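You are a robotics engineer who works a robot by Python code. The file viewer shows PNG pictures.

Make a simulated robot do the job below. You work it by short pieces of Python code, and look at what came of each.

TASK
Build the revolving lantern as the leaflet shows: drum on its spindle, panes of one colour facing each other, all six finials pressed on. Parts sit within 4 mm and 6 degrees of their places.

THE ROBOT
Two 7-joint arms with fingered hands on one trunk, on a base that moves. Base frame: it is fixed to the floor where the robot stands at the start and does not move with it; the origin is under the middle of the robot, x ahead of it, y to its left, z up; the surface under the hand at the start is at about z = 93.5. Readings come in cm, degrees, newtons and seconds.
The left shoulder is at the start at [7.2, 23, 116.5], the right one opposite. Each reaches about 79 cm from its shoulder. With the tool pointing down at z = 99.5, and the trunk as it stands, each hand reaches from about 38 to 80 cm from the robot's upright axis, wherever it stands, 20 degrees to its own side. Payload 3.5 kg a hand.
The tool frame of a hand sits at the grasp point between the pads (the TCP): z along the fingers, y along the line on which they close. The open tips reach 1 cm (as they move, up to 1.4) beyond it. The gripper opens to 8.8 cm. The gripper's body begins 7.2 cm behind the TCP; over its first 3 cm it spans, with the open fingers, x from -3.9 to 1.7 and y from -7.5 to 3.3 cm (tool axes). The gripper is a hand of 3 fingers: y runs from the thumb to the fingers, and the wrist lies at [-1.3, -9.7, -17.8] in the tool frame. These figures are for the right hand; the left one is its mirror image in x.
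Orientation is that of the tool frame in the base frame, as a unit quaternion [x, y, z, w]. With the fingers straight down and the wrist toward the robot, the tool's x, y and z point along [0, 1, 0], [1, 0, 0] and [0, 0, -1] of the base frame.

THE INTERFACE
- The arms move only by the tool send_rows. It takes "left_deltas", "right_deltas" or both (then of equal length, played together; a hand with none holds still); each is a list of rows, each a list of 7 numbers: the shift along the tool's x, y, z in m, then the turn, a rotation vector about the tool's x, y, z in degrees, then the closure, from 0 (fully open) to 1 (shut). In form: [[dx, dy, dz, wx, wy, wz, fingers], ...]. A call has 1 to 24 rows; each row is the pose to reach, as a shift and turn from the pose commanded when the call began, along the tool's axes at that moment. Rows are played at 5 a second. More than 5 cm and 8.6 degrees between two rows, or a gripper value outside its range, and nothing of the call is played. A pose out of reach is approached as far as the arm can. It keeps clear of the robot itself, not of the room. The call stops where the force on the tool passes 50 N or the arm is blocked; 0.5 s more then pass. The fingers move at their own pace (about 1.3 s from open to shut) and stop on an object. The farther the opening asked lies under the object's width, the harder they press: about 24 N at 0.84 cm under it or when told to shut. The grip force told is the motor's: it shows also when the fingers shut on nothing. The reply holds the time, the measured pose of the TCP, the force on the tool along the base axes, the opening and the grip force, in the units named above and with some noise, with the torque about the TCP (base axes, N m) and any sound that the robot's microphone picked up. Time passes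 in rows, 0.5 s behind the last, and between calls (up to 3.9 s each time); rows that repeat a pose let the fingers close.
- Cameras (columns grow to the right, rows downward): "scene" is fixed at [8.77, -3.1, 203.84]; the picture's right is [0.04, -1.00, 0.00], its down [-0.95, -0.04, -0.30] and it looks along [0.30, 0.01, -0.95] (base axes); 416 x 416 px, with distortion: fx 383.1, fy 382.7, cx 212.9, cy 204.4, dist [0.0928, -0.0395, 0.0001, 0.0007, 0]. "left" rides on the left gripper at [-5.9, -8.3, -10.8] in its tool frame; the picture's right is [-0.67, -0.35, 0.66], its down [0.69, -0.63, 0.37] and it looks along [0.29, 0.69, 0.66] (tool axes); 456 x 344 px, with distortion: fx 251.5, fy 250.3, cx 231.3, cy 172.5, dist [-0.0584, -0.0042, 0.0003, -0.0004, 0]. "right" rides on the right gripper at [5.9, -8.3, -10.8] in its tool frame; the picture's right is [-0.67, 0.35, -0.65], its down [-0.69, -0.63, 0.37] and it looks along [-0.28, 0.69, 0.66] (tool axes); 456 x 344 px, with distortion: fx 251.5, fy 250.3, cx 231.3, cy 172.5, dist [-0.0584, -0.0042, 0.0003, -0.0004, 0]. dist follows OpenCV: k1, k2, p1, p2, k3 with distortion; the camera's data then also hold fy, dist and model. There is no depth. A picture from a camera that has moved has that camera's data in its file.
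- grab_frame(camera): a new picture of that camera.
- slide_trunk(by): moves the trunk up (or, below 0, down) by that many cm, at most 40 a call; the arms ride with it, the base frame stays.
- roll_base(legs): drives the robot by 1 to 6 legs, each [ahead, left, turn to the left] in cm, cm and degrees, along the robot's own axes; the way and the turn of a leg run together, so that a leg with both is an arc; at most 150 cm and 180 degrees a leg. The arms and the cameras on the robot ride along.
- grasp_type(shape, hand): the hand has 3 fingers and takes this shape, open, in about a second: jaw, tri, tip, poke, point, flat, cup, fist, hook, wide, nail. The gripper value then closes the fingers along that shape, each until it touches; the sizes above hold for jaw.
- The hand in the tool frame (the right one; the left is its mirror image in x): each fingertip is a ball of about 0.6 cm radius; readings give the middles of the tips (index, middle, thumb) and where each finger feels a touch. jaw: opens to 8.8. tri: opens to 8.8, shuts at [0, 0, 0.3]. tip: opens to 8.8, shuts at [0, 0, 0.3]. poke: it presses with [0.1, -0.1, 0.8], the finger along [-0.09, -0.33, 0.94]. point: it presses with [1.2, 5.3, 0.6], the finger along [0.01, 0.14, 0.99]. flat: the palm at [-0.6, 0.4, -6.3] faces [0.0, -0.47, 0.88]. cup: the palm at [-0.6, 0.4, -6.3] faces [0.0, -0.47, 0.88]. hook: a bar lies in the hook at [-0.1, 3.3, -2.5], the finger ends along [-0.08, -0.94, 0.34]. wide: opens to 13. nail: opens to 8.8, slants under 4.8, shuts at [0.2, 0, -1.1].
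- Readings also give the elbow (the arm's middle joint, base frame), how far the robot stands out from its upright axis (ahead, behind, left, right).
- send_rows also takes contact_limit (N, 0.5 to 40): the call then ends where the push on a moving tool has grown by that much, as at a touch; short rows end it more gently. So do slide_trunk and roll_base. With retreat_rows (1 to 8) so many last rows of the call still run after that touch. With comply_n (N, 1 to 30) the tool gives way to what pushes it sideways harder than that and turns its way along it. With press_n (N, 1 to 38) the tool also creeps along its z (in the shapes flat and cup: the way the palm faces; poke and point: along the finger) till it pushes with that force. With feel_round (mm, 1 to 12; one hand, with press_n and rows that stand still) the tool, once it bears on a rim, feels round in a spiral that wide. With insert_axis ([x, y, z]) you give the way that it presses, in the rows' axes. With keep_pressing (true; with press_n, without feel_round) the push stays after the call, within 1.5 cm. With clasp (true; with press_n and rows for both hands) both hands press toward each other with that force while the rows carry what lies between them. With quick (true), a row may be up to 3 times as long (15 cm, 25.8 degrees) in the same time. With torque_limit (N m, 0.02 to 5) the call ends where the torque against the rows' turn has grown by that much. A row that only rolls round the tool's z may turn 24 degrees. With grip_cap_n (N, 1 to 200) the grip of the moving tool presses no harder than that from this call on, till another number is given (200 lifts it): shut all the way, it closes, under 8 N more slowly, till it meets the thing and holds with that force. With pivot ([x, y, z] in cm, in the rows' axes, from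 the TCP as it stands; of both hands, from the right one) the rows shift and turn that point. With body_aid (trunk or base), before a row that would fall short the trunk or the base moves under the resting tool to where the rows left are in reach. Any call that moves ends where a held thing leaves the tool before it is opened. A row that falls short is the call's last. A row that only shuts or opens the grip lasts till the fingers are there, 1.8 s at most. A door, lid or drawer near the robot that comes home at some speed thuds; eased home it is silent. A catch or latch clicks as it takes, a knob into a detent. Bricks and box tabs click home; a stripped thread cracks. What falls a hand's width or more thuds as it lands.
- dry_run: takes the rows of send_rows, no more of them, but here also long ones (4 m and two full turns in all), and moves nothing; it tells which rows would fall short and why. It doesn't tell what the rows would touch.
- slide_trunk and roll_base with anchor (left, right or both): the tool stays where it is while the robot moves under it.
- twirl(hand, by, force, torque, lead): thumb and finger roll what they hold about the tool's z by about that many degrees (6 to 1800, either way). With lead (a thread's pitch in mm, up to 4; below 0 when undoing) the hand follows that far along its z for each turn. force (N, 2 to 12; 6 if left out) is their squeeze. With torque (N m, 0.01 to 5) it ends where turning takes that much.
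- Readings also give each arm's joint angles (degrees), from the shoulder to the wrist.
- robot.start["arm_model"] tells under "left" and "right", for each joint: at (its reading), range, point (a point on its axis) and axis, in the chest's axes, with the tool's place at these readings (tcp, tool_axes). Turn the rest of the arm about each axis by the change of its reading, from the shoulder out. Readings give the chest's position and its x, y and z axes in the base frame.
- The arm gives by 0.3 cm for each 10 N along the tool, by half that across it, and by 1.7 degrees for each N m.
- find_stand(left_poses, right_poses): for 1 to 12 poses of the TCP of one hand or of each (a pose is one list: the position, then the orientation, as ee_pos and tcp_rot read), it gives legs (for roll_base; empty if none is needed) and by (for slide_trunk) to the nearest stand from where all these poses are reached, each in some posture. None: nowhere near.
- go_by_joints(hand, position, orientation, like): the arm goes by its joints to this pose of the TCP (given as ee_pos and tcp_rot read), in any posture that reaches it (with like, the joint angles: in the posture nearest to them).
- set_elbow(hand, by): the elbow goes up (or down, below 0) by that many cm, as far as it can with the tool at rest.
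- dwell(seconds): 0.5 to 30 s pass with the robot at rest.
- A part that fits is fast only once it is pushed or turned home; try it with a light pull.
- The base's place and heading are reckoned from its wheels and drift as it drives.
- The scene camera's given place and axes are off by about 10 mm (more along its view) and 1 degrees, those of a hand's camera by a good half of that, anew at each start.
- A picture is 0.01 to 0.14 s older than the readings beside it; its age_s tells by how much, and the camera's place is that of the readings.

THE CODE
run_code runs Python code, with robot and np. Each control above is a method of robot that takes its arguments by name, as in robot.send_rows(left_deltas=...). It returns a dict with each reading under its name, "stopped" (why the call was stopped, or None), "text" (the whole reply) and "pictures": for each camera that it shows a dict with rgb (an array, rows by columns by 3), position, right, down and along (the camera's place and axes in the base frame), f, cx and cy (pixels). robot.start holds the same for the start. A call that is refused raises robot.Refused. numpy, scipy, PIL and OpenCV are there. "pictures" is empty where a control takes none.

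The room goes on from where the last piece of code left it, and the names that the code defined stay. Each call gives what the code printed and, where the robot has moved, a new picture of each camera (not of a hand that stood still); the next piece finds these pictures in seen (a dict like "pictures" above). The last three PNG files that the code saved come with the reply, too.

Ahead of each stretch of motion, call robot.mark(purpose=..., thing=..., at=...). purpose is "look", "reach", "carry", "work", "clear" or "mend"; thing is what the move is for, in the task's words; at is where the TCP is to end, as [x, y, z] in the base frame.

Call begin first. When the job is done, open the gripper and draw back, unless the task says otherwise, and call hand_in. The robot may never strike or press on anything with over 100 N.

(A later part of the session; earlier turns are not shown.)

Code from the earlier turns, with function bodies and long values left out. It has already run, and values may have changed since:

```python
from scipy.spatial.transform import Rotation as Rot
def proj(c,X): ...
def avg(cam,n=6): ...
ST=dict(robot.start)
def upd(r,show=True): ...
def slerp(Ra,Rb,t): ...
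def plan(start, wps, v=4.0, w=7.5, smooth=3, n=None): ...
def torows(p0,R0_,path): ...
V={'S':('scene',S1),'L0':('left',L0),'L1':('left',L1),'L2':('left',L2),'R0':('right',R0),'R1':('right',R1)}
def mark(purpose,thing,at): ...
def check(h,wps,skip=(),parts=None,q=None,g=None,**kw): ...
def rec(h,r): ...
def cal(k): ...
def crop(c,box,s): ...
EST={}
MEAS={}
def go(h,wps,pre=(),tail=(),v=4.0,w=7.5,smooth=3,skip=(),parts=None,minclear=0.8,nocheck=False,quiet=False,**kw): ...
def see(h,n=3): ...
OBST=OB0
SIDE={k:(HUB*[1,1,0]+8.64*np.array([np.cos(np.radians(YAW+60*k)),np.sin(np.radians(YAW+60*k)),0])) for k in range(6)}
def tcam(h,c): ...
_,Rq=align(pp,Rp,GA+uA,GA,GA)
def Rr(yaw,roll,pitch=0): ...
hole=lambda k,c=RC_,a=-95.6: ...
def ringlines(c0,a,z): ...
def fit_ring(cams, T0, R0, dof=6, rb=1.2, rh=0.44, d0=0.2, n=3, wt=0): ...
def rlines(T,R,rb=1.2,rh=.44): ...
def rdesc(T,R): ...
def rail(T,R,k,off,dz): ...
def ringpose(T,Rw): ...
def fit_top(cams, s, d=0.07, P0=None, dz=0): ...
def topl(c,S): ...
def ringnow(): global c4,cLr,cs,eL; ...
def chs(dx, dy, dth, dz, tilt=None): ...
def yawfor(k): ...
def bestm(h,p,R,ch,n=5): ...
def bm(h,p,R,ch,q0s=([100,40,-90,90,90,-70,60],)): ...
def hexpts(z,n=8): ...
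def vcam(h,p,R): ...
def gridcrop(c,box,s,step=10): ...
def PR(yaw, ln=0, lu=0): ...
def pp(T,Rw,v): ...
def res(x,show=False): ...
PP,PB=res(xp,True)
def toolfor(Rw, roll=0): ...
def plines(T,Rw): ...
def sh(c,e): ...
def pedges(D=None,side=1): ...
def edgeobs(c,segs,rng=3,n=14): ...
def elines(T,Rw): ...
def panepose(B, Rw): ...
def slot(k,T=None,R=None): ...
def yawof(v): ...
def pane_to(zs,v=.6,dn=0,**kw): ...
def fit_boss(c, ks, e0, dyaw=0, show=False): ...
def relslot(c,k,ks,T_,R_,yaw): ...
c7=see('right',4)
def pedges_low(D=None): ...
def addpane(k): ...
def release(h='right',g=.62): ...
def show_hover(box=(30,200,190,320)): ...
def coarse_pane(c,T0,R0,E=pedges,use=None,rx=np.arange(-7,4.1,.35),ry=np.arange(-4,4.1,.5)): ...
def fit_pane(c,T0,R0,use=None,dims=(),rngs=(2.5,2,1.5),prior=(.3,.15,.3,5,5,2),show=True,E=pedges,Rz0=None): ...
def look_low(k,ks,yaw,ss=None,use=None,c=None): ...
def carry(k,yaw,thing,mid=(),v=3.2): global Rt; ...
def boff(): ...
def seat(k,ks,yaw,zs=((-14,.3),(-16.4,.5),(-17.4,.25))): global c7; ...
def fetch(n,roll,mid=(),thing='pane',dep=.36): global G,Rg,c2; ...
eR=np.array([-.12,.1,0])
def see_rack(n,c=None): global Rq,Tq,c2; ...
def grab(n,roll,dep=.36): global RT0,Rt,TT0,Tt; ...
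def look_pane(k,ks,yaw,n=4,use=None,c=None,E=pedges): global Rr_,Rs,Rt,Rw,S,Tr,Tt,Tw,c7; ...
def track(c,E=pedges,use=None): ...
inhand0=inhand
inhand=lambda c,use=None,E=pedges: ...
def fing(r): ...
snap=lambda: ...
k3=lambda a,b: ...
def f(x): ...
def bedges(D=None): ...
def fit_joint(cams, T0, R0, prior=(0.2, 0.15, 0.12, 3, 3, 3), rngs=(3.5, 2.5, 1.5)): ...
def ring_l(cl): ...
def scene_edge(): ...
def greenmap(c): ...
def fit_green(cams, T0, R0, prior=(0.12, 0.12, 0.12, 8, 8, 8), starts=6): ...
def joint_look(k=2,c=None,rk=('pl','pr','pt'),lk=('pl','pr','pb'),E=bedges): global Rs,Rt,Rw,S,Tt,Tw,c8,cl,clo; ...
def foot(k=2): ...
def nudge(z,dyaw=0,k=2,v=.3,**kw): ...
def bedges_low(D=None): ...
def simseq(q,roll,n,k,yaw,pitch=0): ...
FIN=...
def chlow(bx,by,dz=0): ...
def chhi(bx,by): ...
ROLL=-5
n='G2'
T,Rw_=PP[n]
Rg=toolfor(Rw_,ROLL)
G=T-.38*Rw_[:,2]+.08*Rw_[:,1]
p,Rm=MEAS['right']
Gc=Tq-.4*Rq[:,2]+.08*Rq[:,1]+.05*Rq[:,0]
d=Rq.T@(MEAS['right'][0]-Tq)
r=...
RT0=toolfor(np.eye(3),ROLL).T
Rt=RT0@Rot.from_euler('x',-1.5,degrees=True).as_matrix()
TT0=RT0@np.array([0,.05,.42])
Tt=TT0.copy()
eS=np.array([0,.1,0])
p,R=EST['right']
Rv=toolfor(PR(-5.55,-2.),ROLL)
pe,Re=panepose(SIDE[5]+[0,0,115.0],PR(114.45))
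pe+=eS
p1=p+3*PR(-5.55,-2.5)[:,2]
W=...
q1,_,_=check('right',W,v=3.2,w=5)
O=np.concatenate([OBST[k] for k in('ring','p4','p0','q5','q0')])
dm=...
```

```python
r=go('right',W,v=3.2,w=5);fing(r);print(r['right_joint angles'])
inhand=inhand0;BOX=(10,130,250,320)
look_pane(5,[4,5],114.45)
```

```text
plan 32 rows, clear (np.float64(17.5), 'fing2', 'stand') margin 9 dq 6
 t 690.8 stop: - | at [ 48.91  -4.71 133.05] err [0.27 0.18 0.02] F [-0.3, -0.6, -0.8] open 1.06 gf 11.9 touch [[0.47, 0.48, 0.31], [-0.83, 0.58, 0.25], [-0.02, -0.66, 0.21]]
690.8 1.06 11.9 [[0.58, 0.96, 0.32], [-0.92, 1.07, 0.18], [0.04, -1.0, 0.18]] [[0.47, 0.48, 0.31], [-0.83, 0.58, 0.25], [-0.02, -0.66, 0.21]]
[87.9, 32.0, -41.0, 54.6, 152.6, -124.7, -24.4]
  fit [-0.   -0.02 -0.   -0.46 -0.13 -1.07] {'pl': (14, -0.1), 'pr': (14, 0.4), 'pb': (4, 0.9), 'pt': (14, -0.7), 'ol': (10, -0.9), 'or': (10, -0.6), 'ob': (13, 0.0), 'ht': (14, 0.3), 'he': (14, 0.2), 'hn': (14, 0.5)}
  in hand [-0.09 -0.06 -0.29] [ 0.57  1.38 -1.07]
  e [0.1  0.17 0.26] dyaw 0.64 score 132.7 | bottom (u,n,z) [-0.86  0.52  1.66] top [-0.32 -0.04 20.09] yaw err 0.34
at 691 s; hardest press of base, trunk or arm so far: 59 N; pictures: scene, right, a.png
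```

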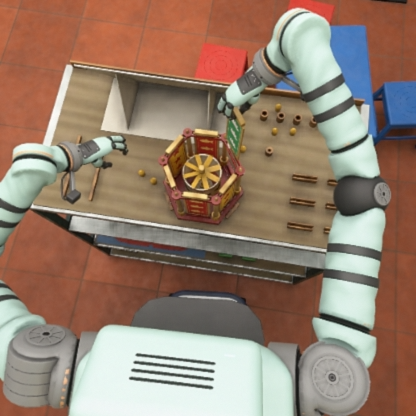

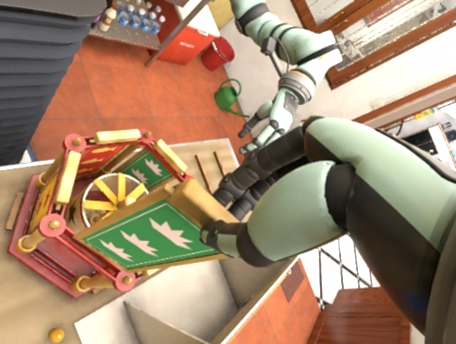

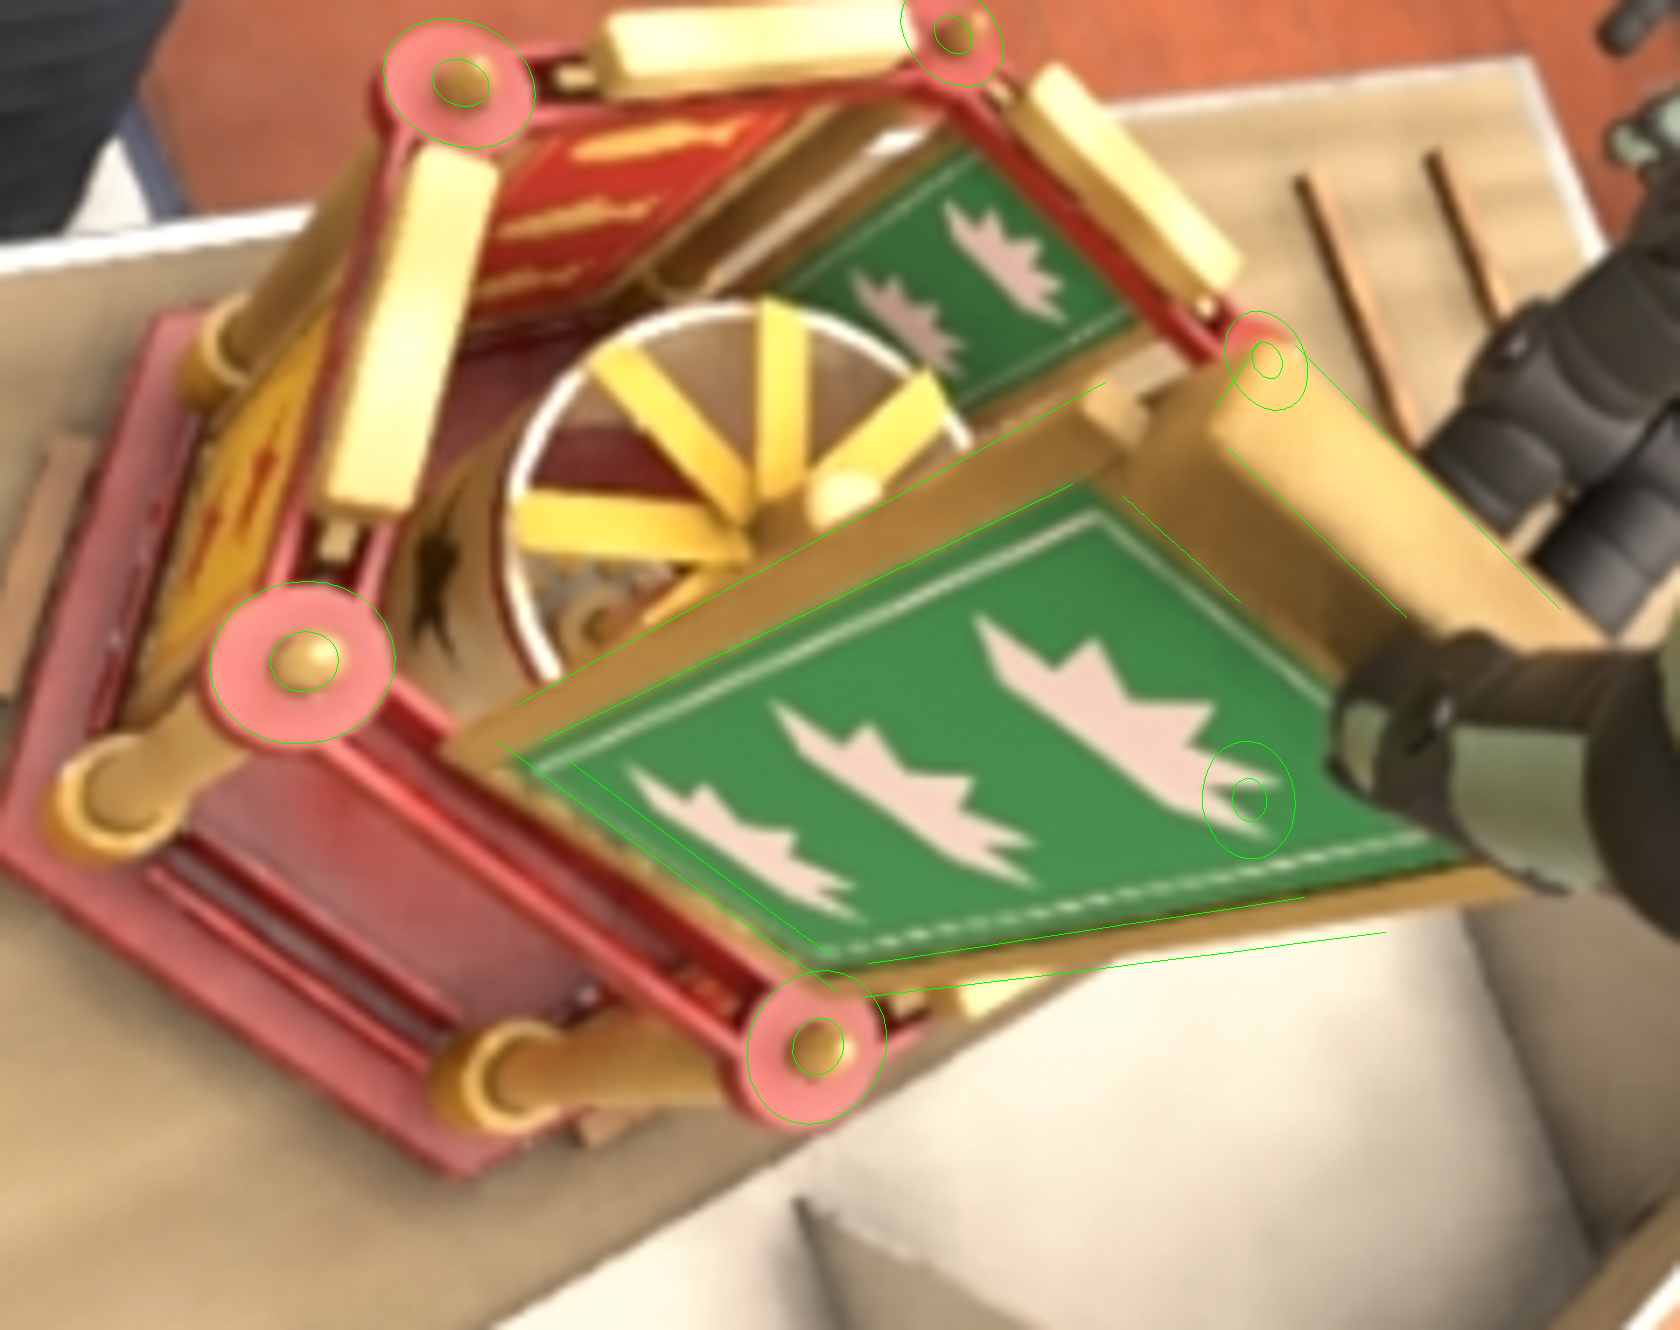

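```python
def inhand(c,use=None,E=pedges):
    tc=tcam('right',c);T_,R_=fit_green([(tc,E,('pl','pr','pb','pt'),1)],TT0,Rt,prior=(.15,.04,.15,6,6,4),starts=5)
    return fit_pane(tc,T_,R_,prior=(.2,.03,.15,2,2,2),use=use,E=E,rngs=(1.2,1.))[:2]
look_pane(5,[4,5,0],114.45,c=c7)
```

```text
green [ 0.   -0.04 -0.21 -1.56 -0.59 -1.58] 2.96
  fit [-0.04 -0.02  0.07 -0.04 -0.15 -0.03] {'pl': (14, -0.1), 'pr': (14, 0.2), 'pb': (14, 0.3), 'pt': (14, -0.3), 'ol': (12, -0.7), 'or': (4, -0.7), 'ob': (12, -0.1), 'ht': (14, 0.2), 'he': (14, 0.2), 'hn': (14, 0.3)}
  in hand [-0.07 -0.   -0.27] [-1.06  0.66 -2.66]
  e [0.15 0.14 0.13] dyaw 0.32 score 145.8 | bottom (u,n,z) [-0.57  0.1   1.76] top [-0.26  0.05 20.21] yaw err 2.23
at 691 s; hardest press of base, trunk or arm so far: 59 N; pictures: a.png
```

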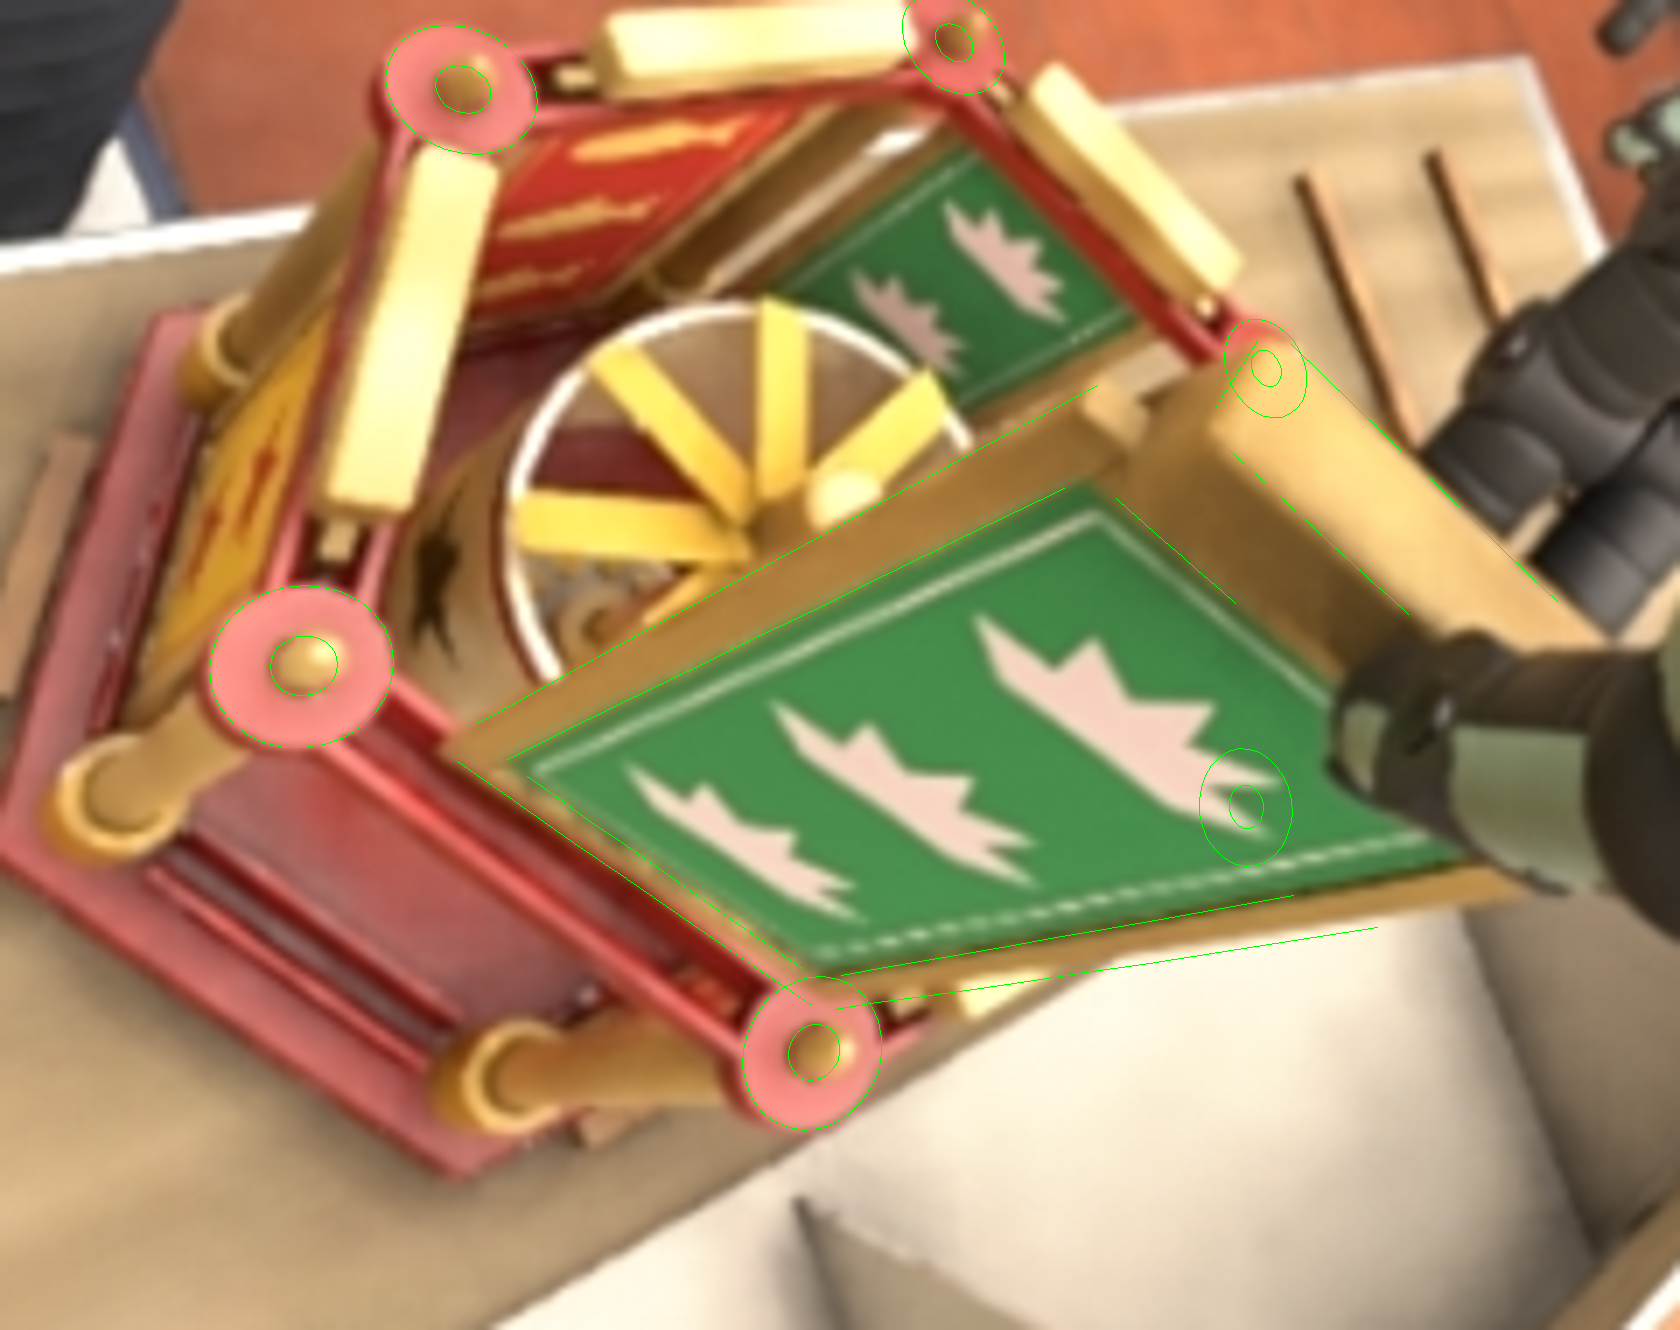

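```python
mark('carry','green pane',[48.4,-4.9,132.0])
r=pane_to([(.6,.35)],contact_limit=2.5)
print(r['stopped'])
look_pane(5,[4,5,0],114.45)
b=boff();print(b)
```

```text
plan 6 rows, clear (np.float64(16.7), 'fing2', 'stand') margin 13 dq 1
 t 692.4 stop: - | at [ 48.63  -4.94 131.74] err [-0.07 -0.07 -0.15] F [-0.1, -0.9, 0.4] open 1.05 gf 11.6 touch [[0.62, 0.48, 0.35], [-0.9, 0.54, 0.14], [0.05, -0.67, 0.22]]
None
  green [ 0.03 -0.02 -0.19  0.32  0.43  1.23] 3.02
  fit [-0.01 -0.01  0.05  0.03 -0.06 -0.29] {'pl': (14, -0.1), 'pr': (14, 0.5), 'pb': (14, -0.1), 'pt': (14, -0.2), 'ol': (11, -0.7), 'or': (14, -0.5), 'ob': (14, 0.3), 'ht': (14, 0.0), 'he': (14, 0.6), 'hn': (14, 0.3)}
  in hand [-0.    0.01 -0.28] [-0.7   1.03 -1.72]
  e [ 0.1   0.18 -0.03] dyaw 0.26 score 148.8 | bottom (u,n,z) [0.06 0.15 0.6 ] top [ 0.12 -0.08 19.05] yaw err -0.67
[0.06 0.15 0.6 ]
at 692 s; hardest press of base, trunk or arm so far: 59 N; pictures: scene, right, a.png
```

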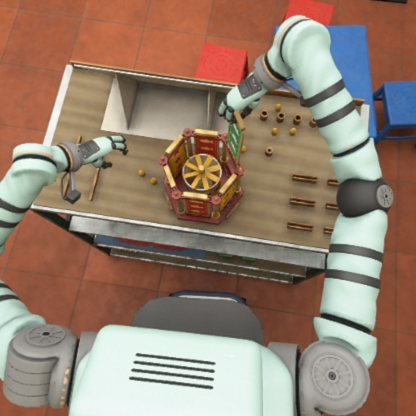

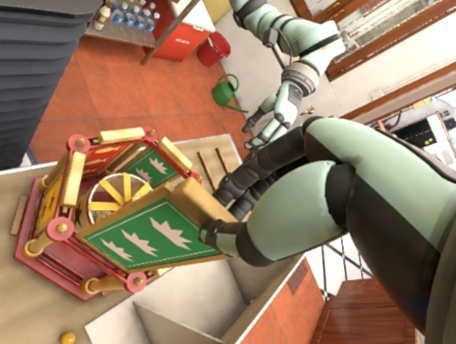

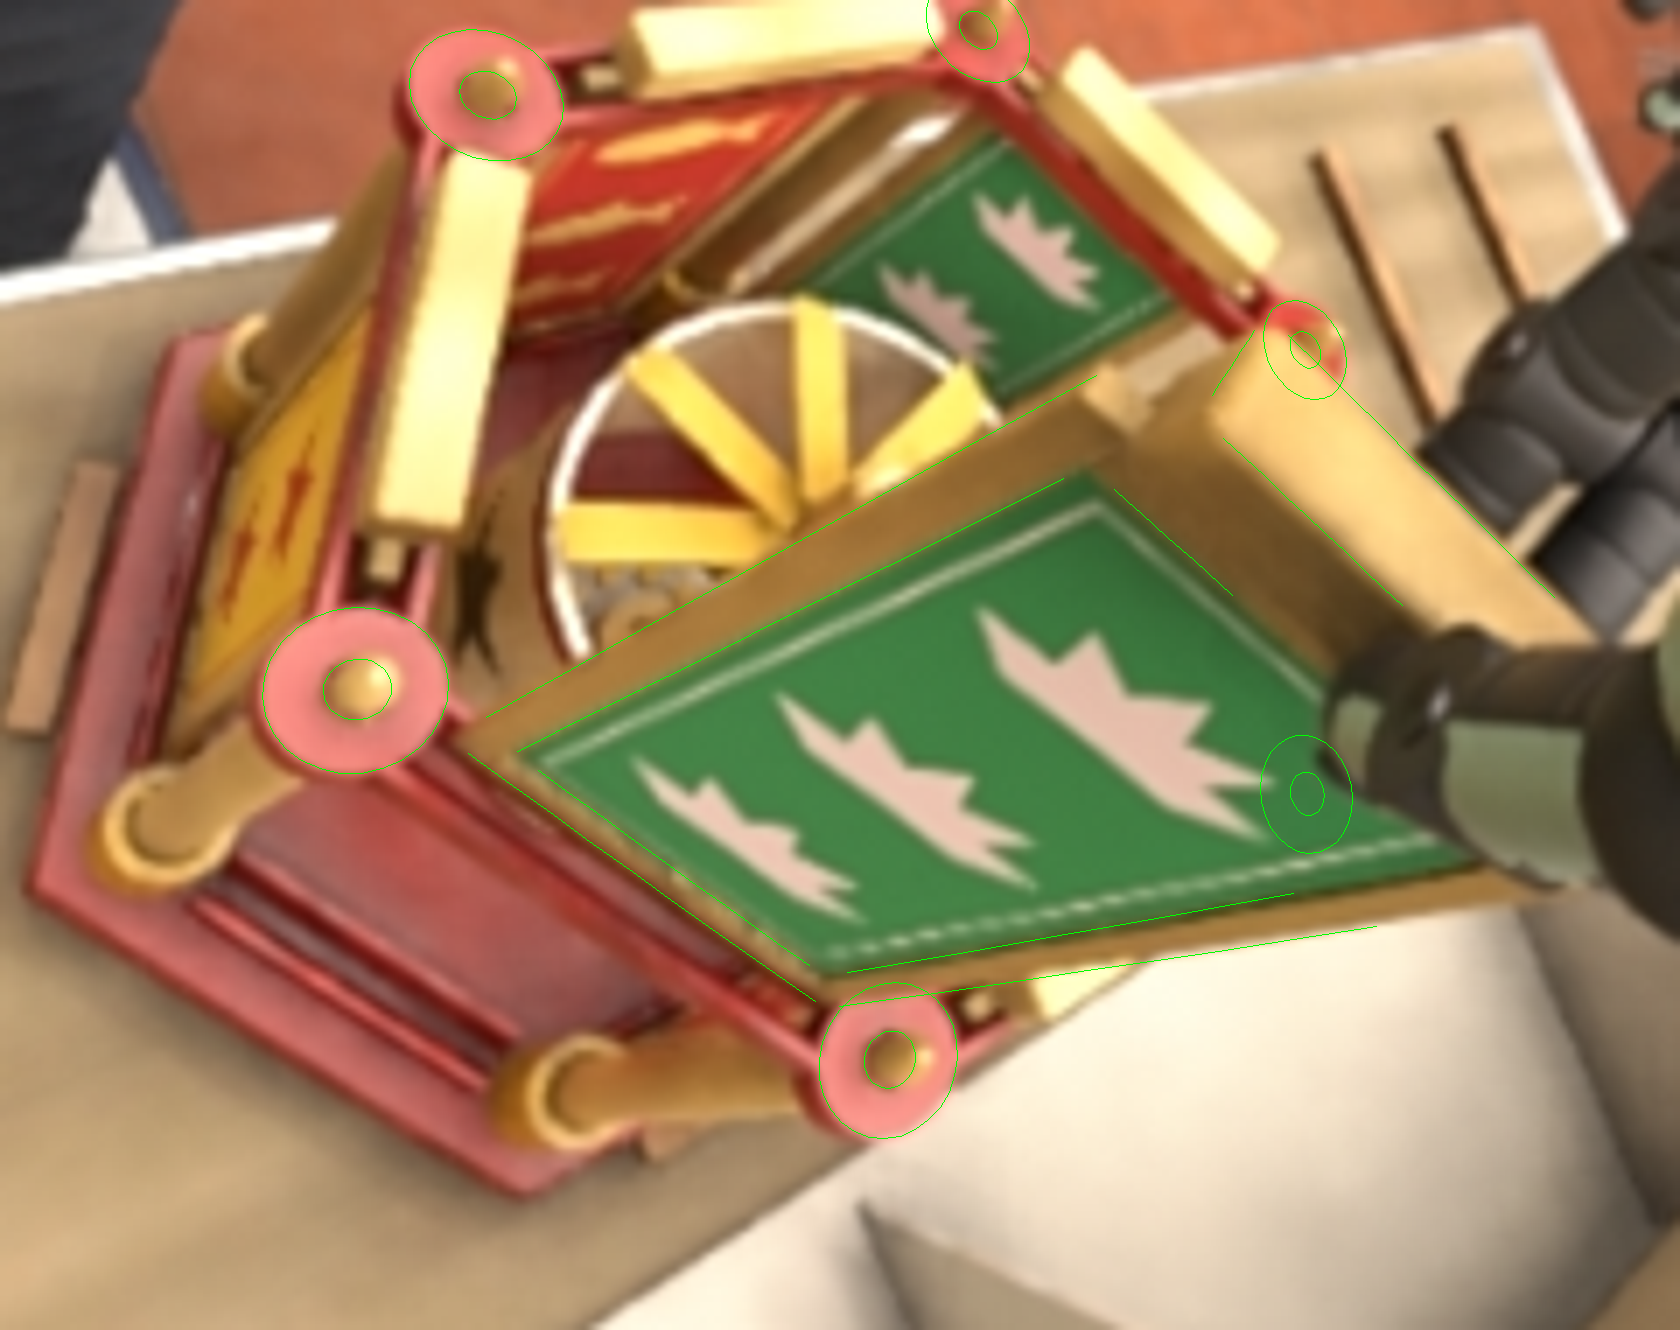

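```python
mark('carry','green pane',[48.6,-4.95,117.8])
r=pane_to([(.3,.15),(-1.2,.4),(-13.4,1.5)],contact_limit=2.5)
print(r['stopped'])
look_low(5,[5,0],114.45)
```

```text
plan 17 rows, clear (np.float64(3.5), 'fing2', 'ring') margin 13 dq 2
 t 699.2 stop: - | at [ 48.65  -4.88 117.84] err [-0.06 -0.07  0.1 ] F [-0.2, 0.2, -1.8] open 1.1 gf 11.9 touch [[0.39, 0.52, 0.21], [-0.89, 0.57, 0.16], [0.13, -0.6, 0.25]]
None
  green [-0.04 -0.03 -0.2   0.5   0.11  2.24] 2.99
  fit [-0.   -0.02  0.06 -0.09 -0.07 -0.08] {'pl': (14, -0.2), 'pr': (14, 0.5), 'pb': (14, 0.2), 'pt': (14, -0.2), 'ol': (13, 0.6), 'or': (14, -0.5), 'ob': (13, -0.0), 'ht': (13, 0.2), 'he': (14, 0.6), 'hn': (14, -0.2), 'pl2': (14, -0.1)}
  in hand [-0.07  0.   -0.28] [-0.27  1.08  0.43]
  e [-0.    0.14  0.  ] dyaw -0.10 score 210.0 | bottom (u,n,z) [ -0.02   0.04 -13.34] top [-0.09 -0.04  5.11] yaw err -1.87
  reg [0.09 0.05 0.05] 22.4
  bottom vs rail [0.08 0.12 3.62]
at 699 s; hardest press of base, trunk or arm so far: 59 N; pictures: scene, right, a.png
```

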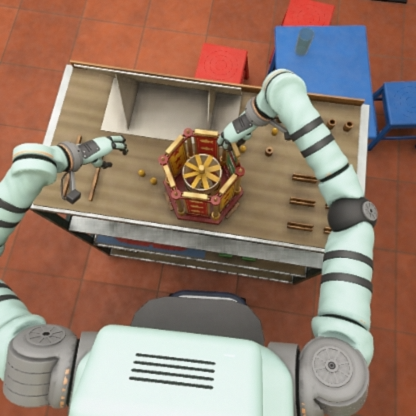

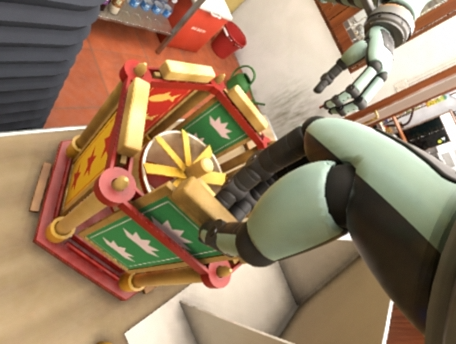

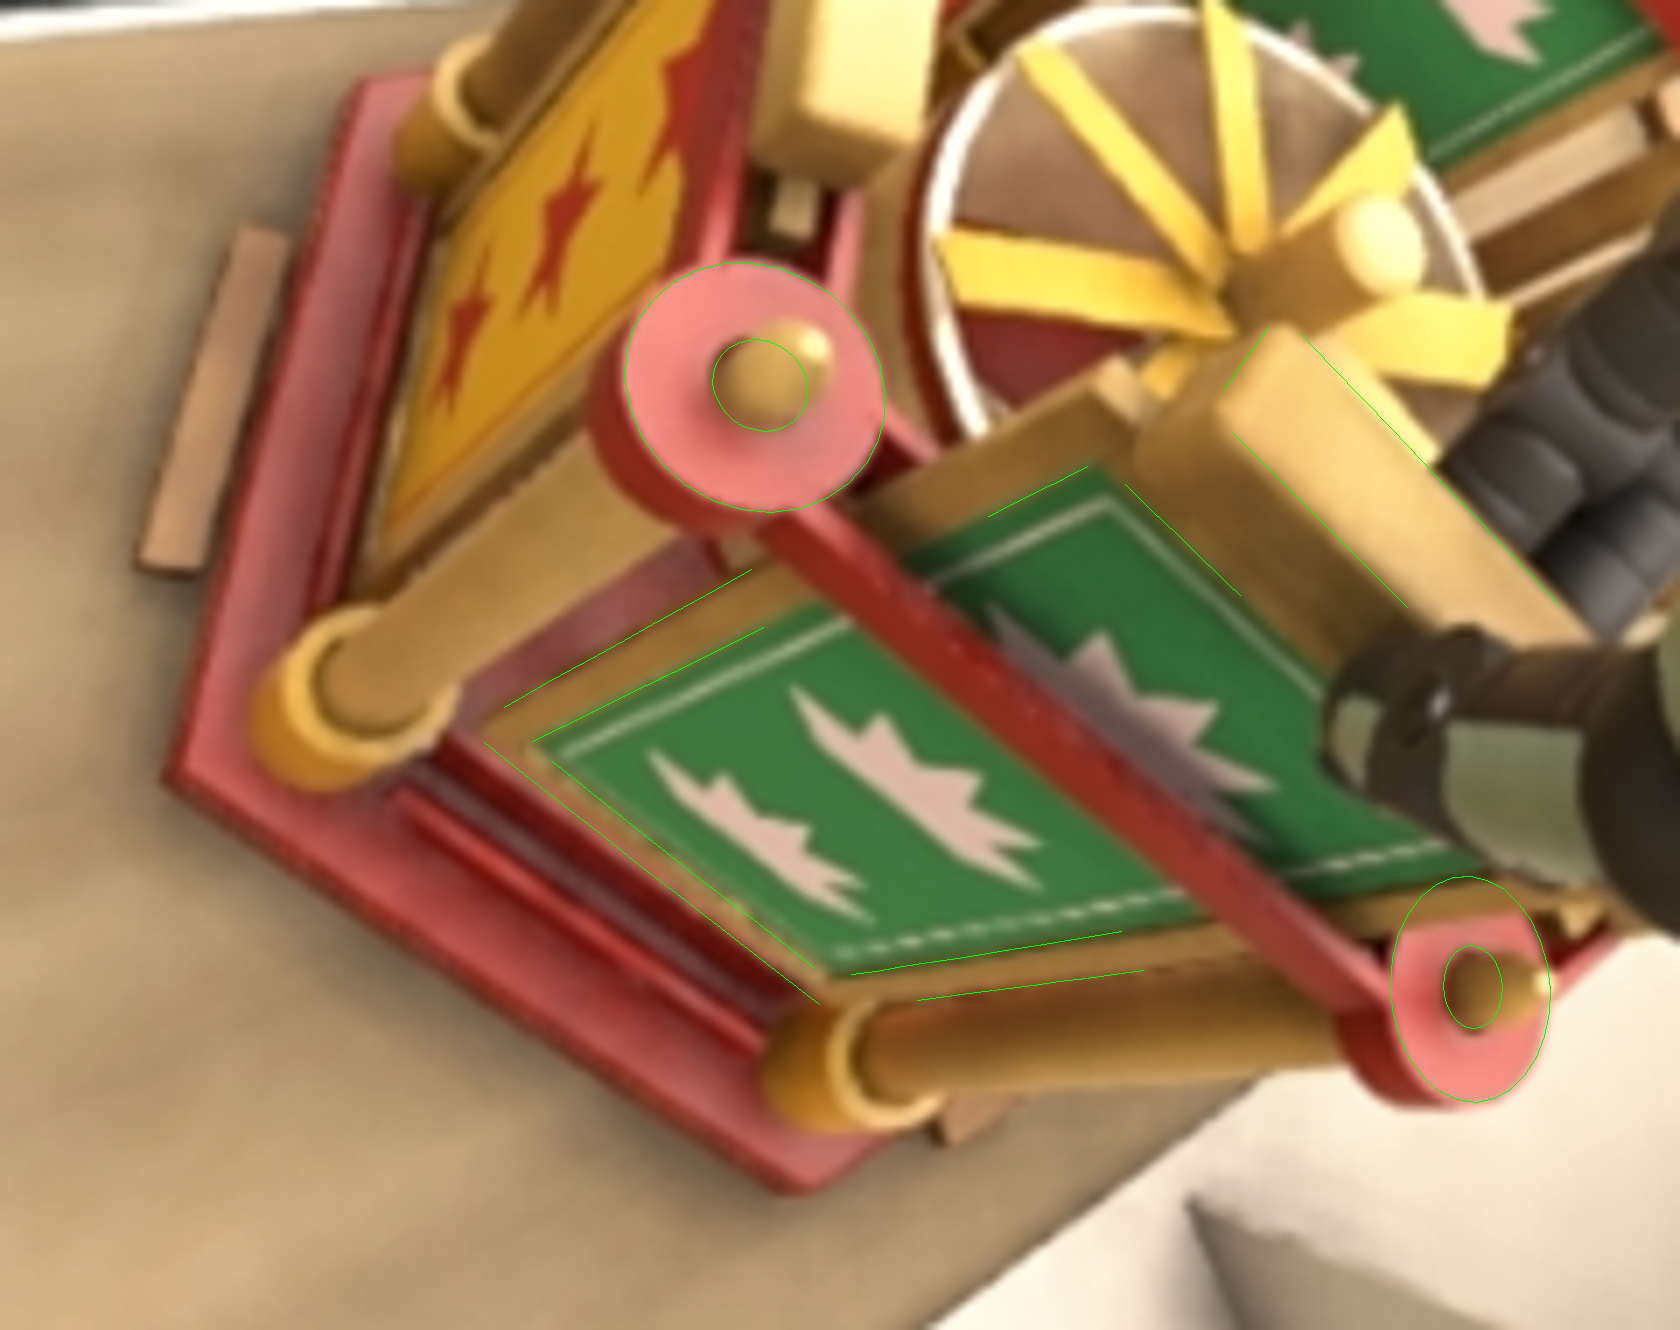

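```python
mark('carry','green pane',[48.6,-4.9,114.1])
r=seat(5,[5,0],114.45);print(r['stopped'])
```

```text
plan 14 rows, clear (np.float64(3.6), 'fing2', 'q0') margin 29 dq 1
 t 702.5 stop: stopped in row 14 (right hand): the force on the tool changed by as much as | at [ 48.7   -4.86 114.  ] err [0.16 0.02 0.23] F [-0.3, 0.4, 0.3] open 1.05 gf 12.1 touch [[0.53, 0.59, 0.36], [-0.9, 0.62, 0.22], [-0.02, -0.57, 0.21]]
  e [ 0.25  0.19 -0.09] dyaw 0.41 score 198.8 | bottom (u,n,z) [  0.07  -0.01 -17.08] top [0.1  0.01 1.37] yaw err -0.89
stopped in row 14 (right hand): the force on the tool changed by as much as was asked; the commanded pose now lies on the row's line, as far along as the tool got
at 702 s; hardest press of base, trunk or arm so far: 59 N; pictures: scene, right, a.png, b.png
```

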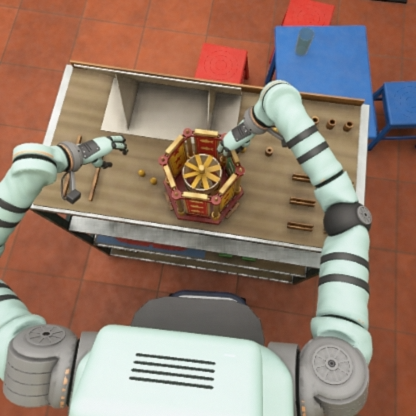

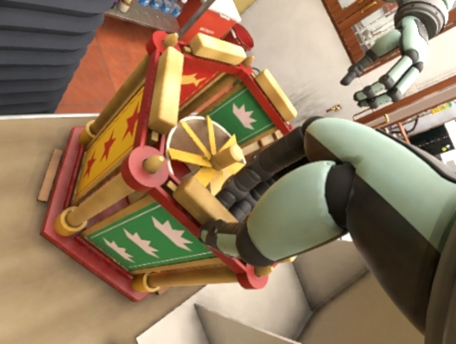

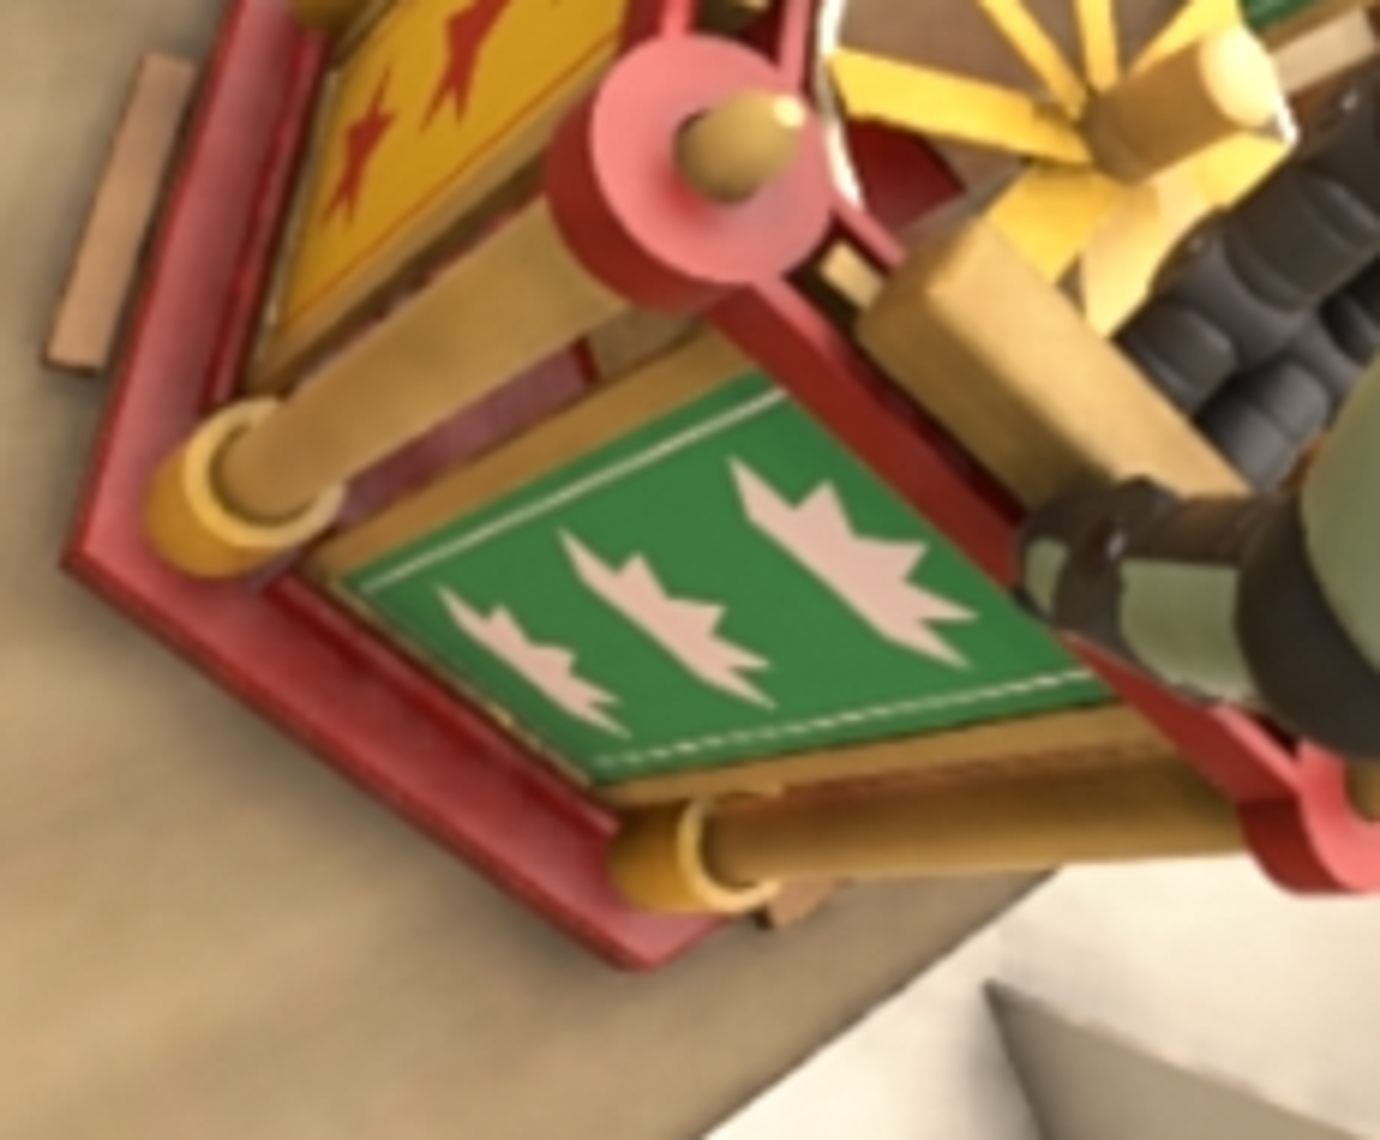

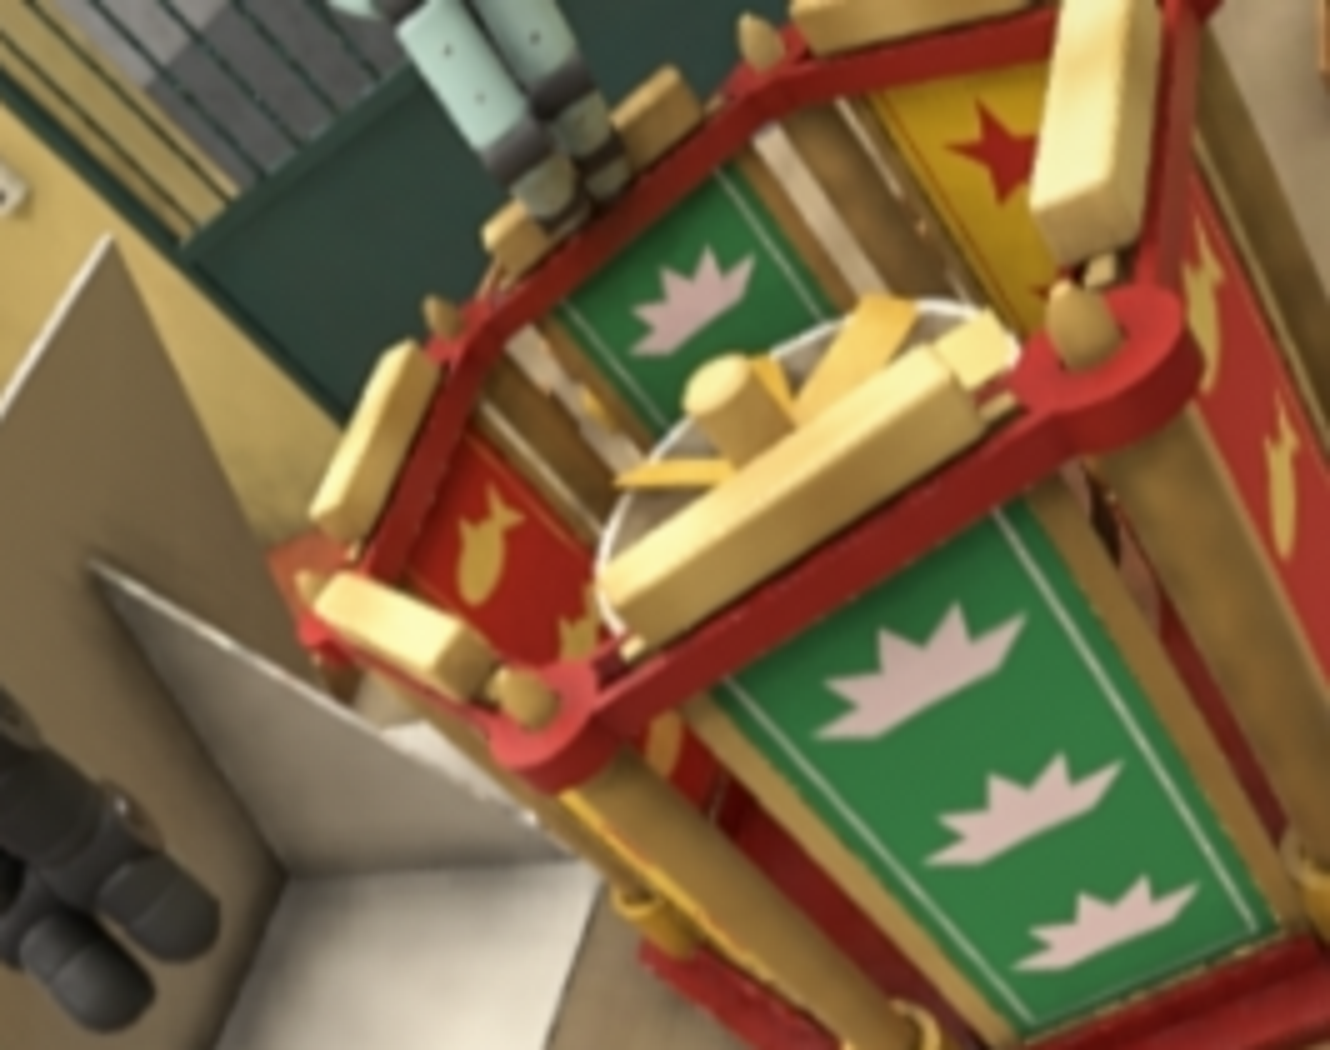

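```python
p,R=EST['right']
mark('clear','green pane',p+[0,0,4])
r=release();addpane(5)
p,R=EST['right']
r=go('right',[(p+[0,0,4.],R,.62,2.)],nocheck=True)
print(ST['right_joint angles'],ST['left_joint angles'],ST['right_elbow'],ST['left_elbow'])
c=see('right',4);crop(c,(0,0,456,344),3).save('a.png')
```

```text
 t 704.4 stop: - | at [ 48.69  -4.86 113.98] err [-0.02 -0.   -0.07] F [0.7, 0.6, 0.6] open 3.36 gf 0.2 touch None
 t 705.7 stop: - | at [ 48.62  -4.79 118.1 ] err [-0.08  0.08  0.07] F [-0.4, 0.0, -1.3] open 3.37 gf 0.1 touch None
[70.3, 29.3, -40.3, 63.4, 135.6, -113.3, -35.0] [29.3, 55.9, -11.9, 116.0, 96.6, -78.4, 18.1] [28.73, -28.65, 129.19] [13.5, 49.02, 121.56]
at 706 s; hardest press of base, trunk or arm so far: 59 N; pictures: scene, right, a.png
```

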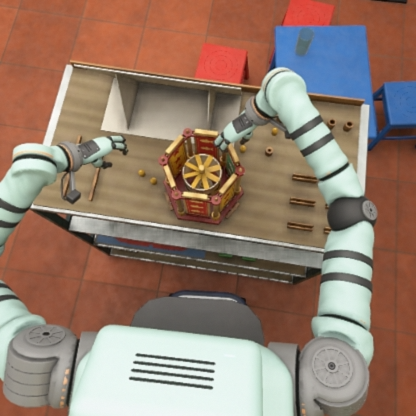

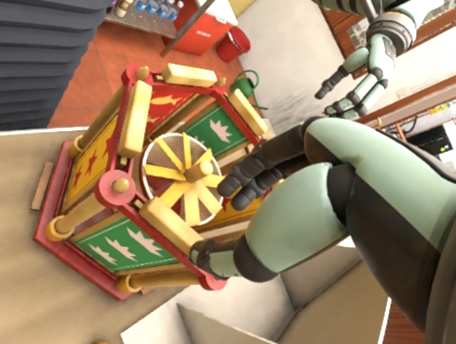

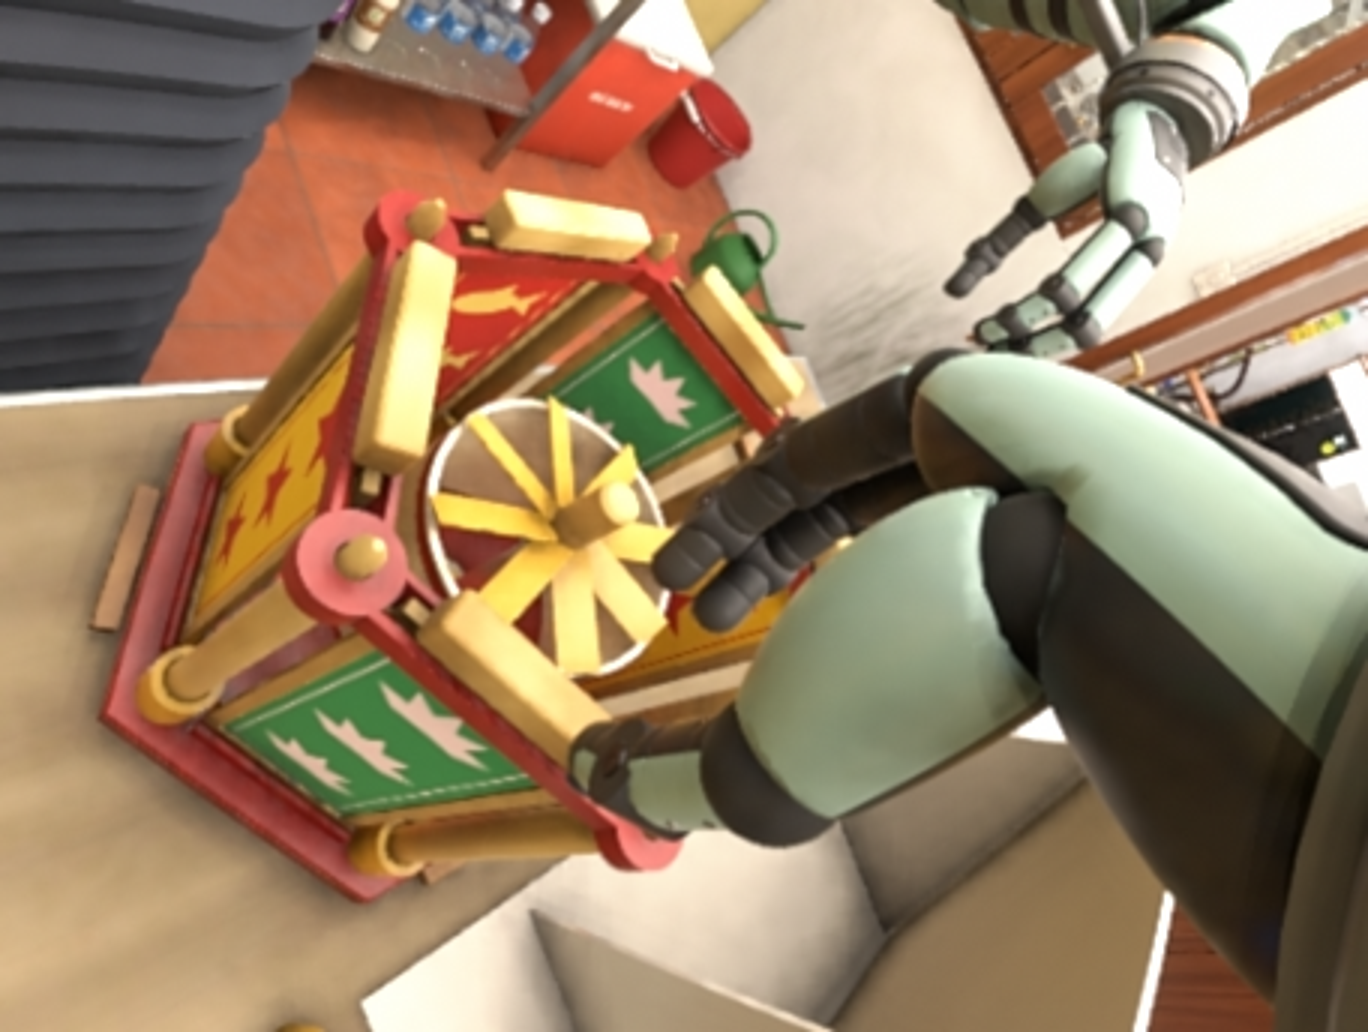

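```python
cl=see('left',8)
print([proj(cl,FIN[k]+[0,0,1.5]).round() for k in (4,5)])
crop(cl,(0,0,456,344),3).save('a.png')
cs=cal('S');cs=dict(cs);cs['rgb']=avg('scene',8)['rgb']
crop(cs,(110,70,380,250),6).save('b.png')
print([k for k in V])
```

```text
[array([[369., 255.]]), array([[346., 283.]])]
['S', 'L0', 'L1', 'L2', 'R0', 'R1', 'R2', 'R5', 'R4', 'R8']
at 706 s; hardest press of base, trunk or arm so far: 59 N; pictures: a.png, b.png
```

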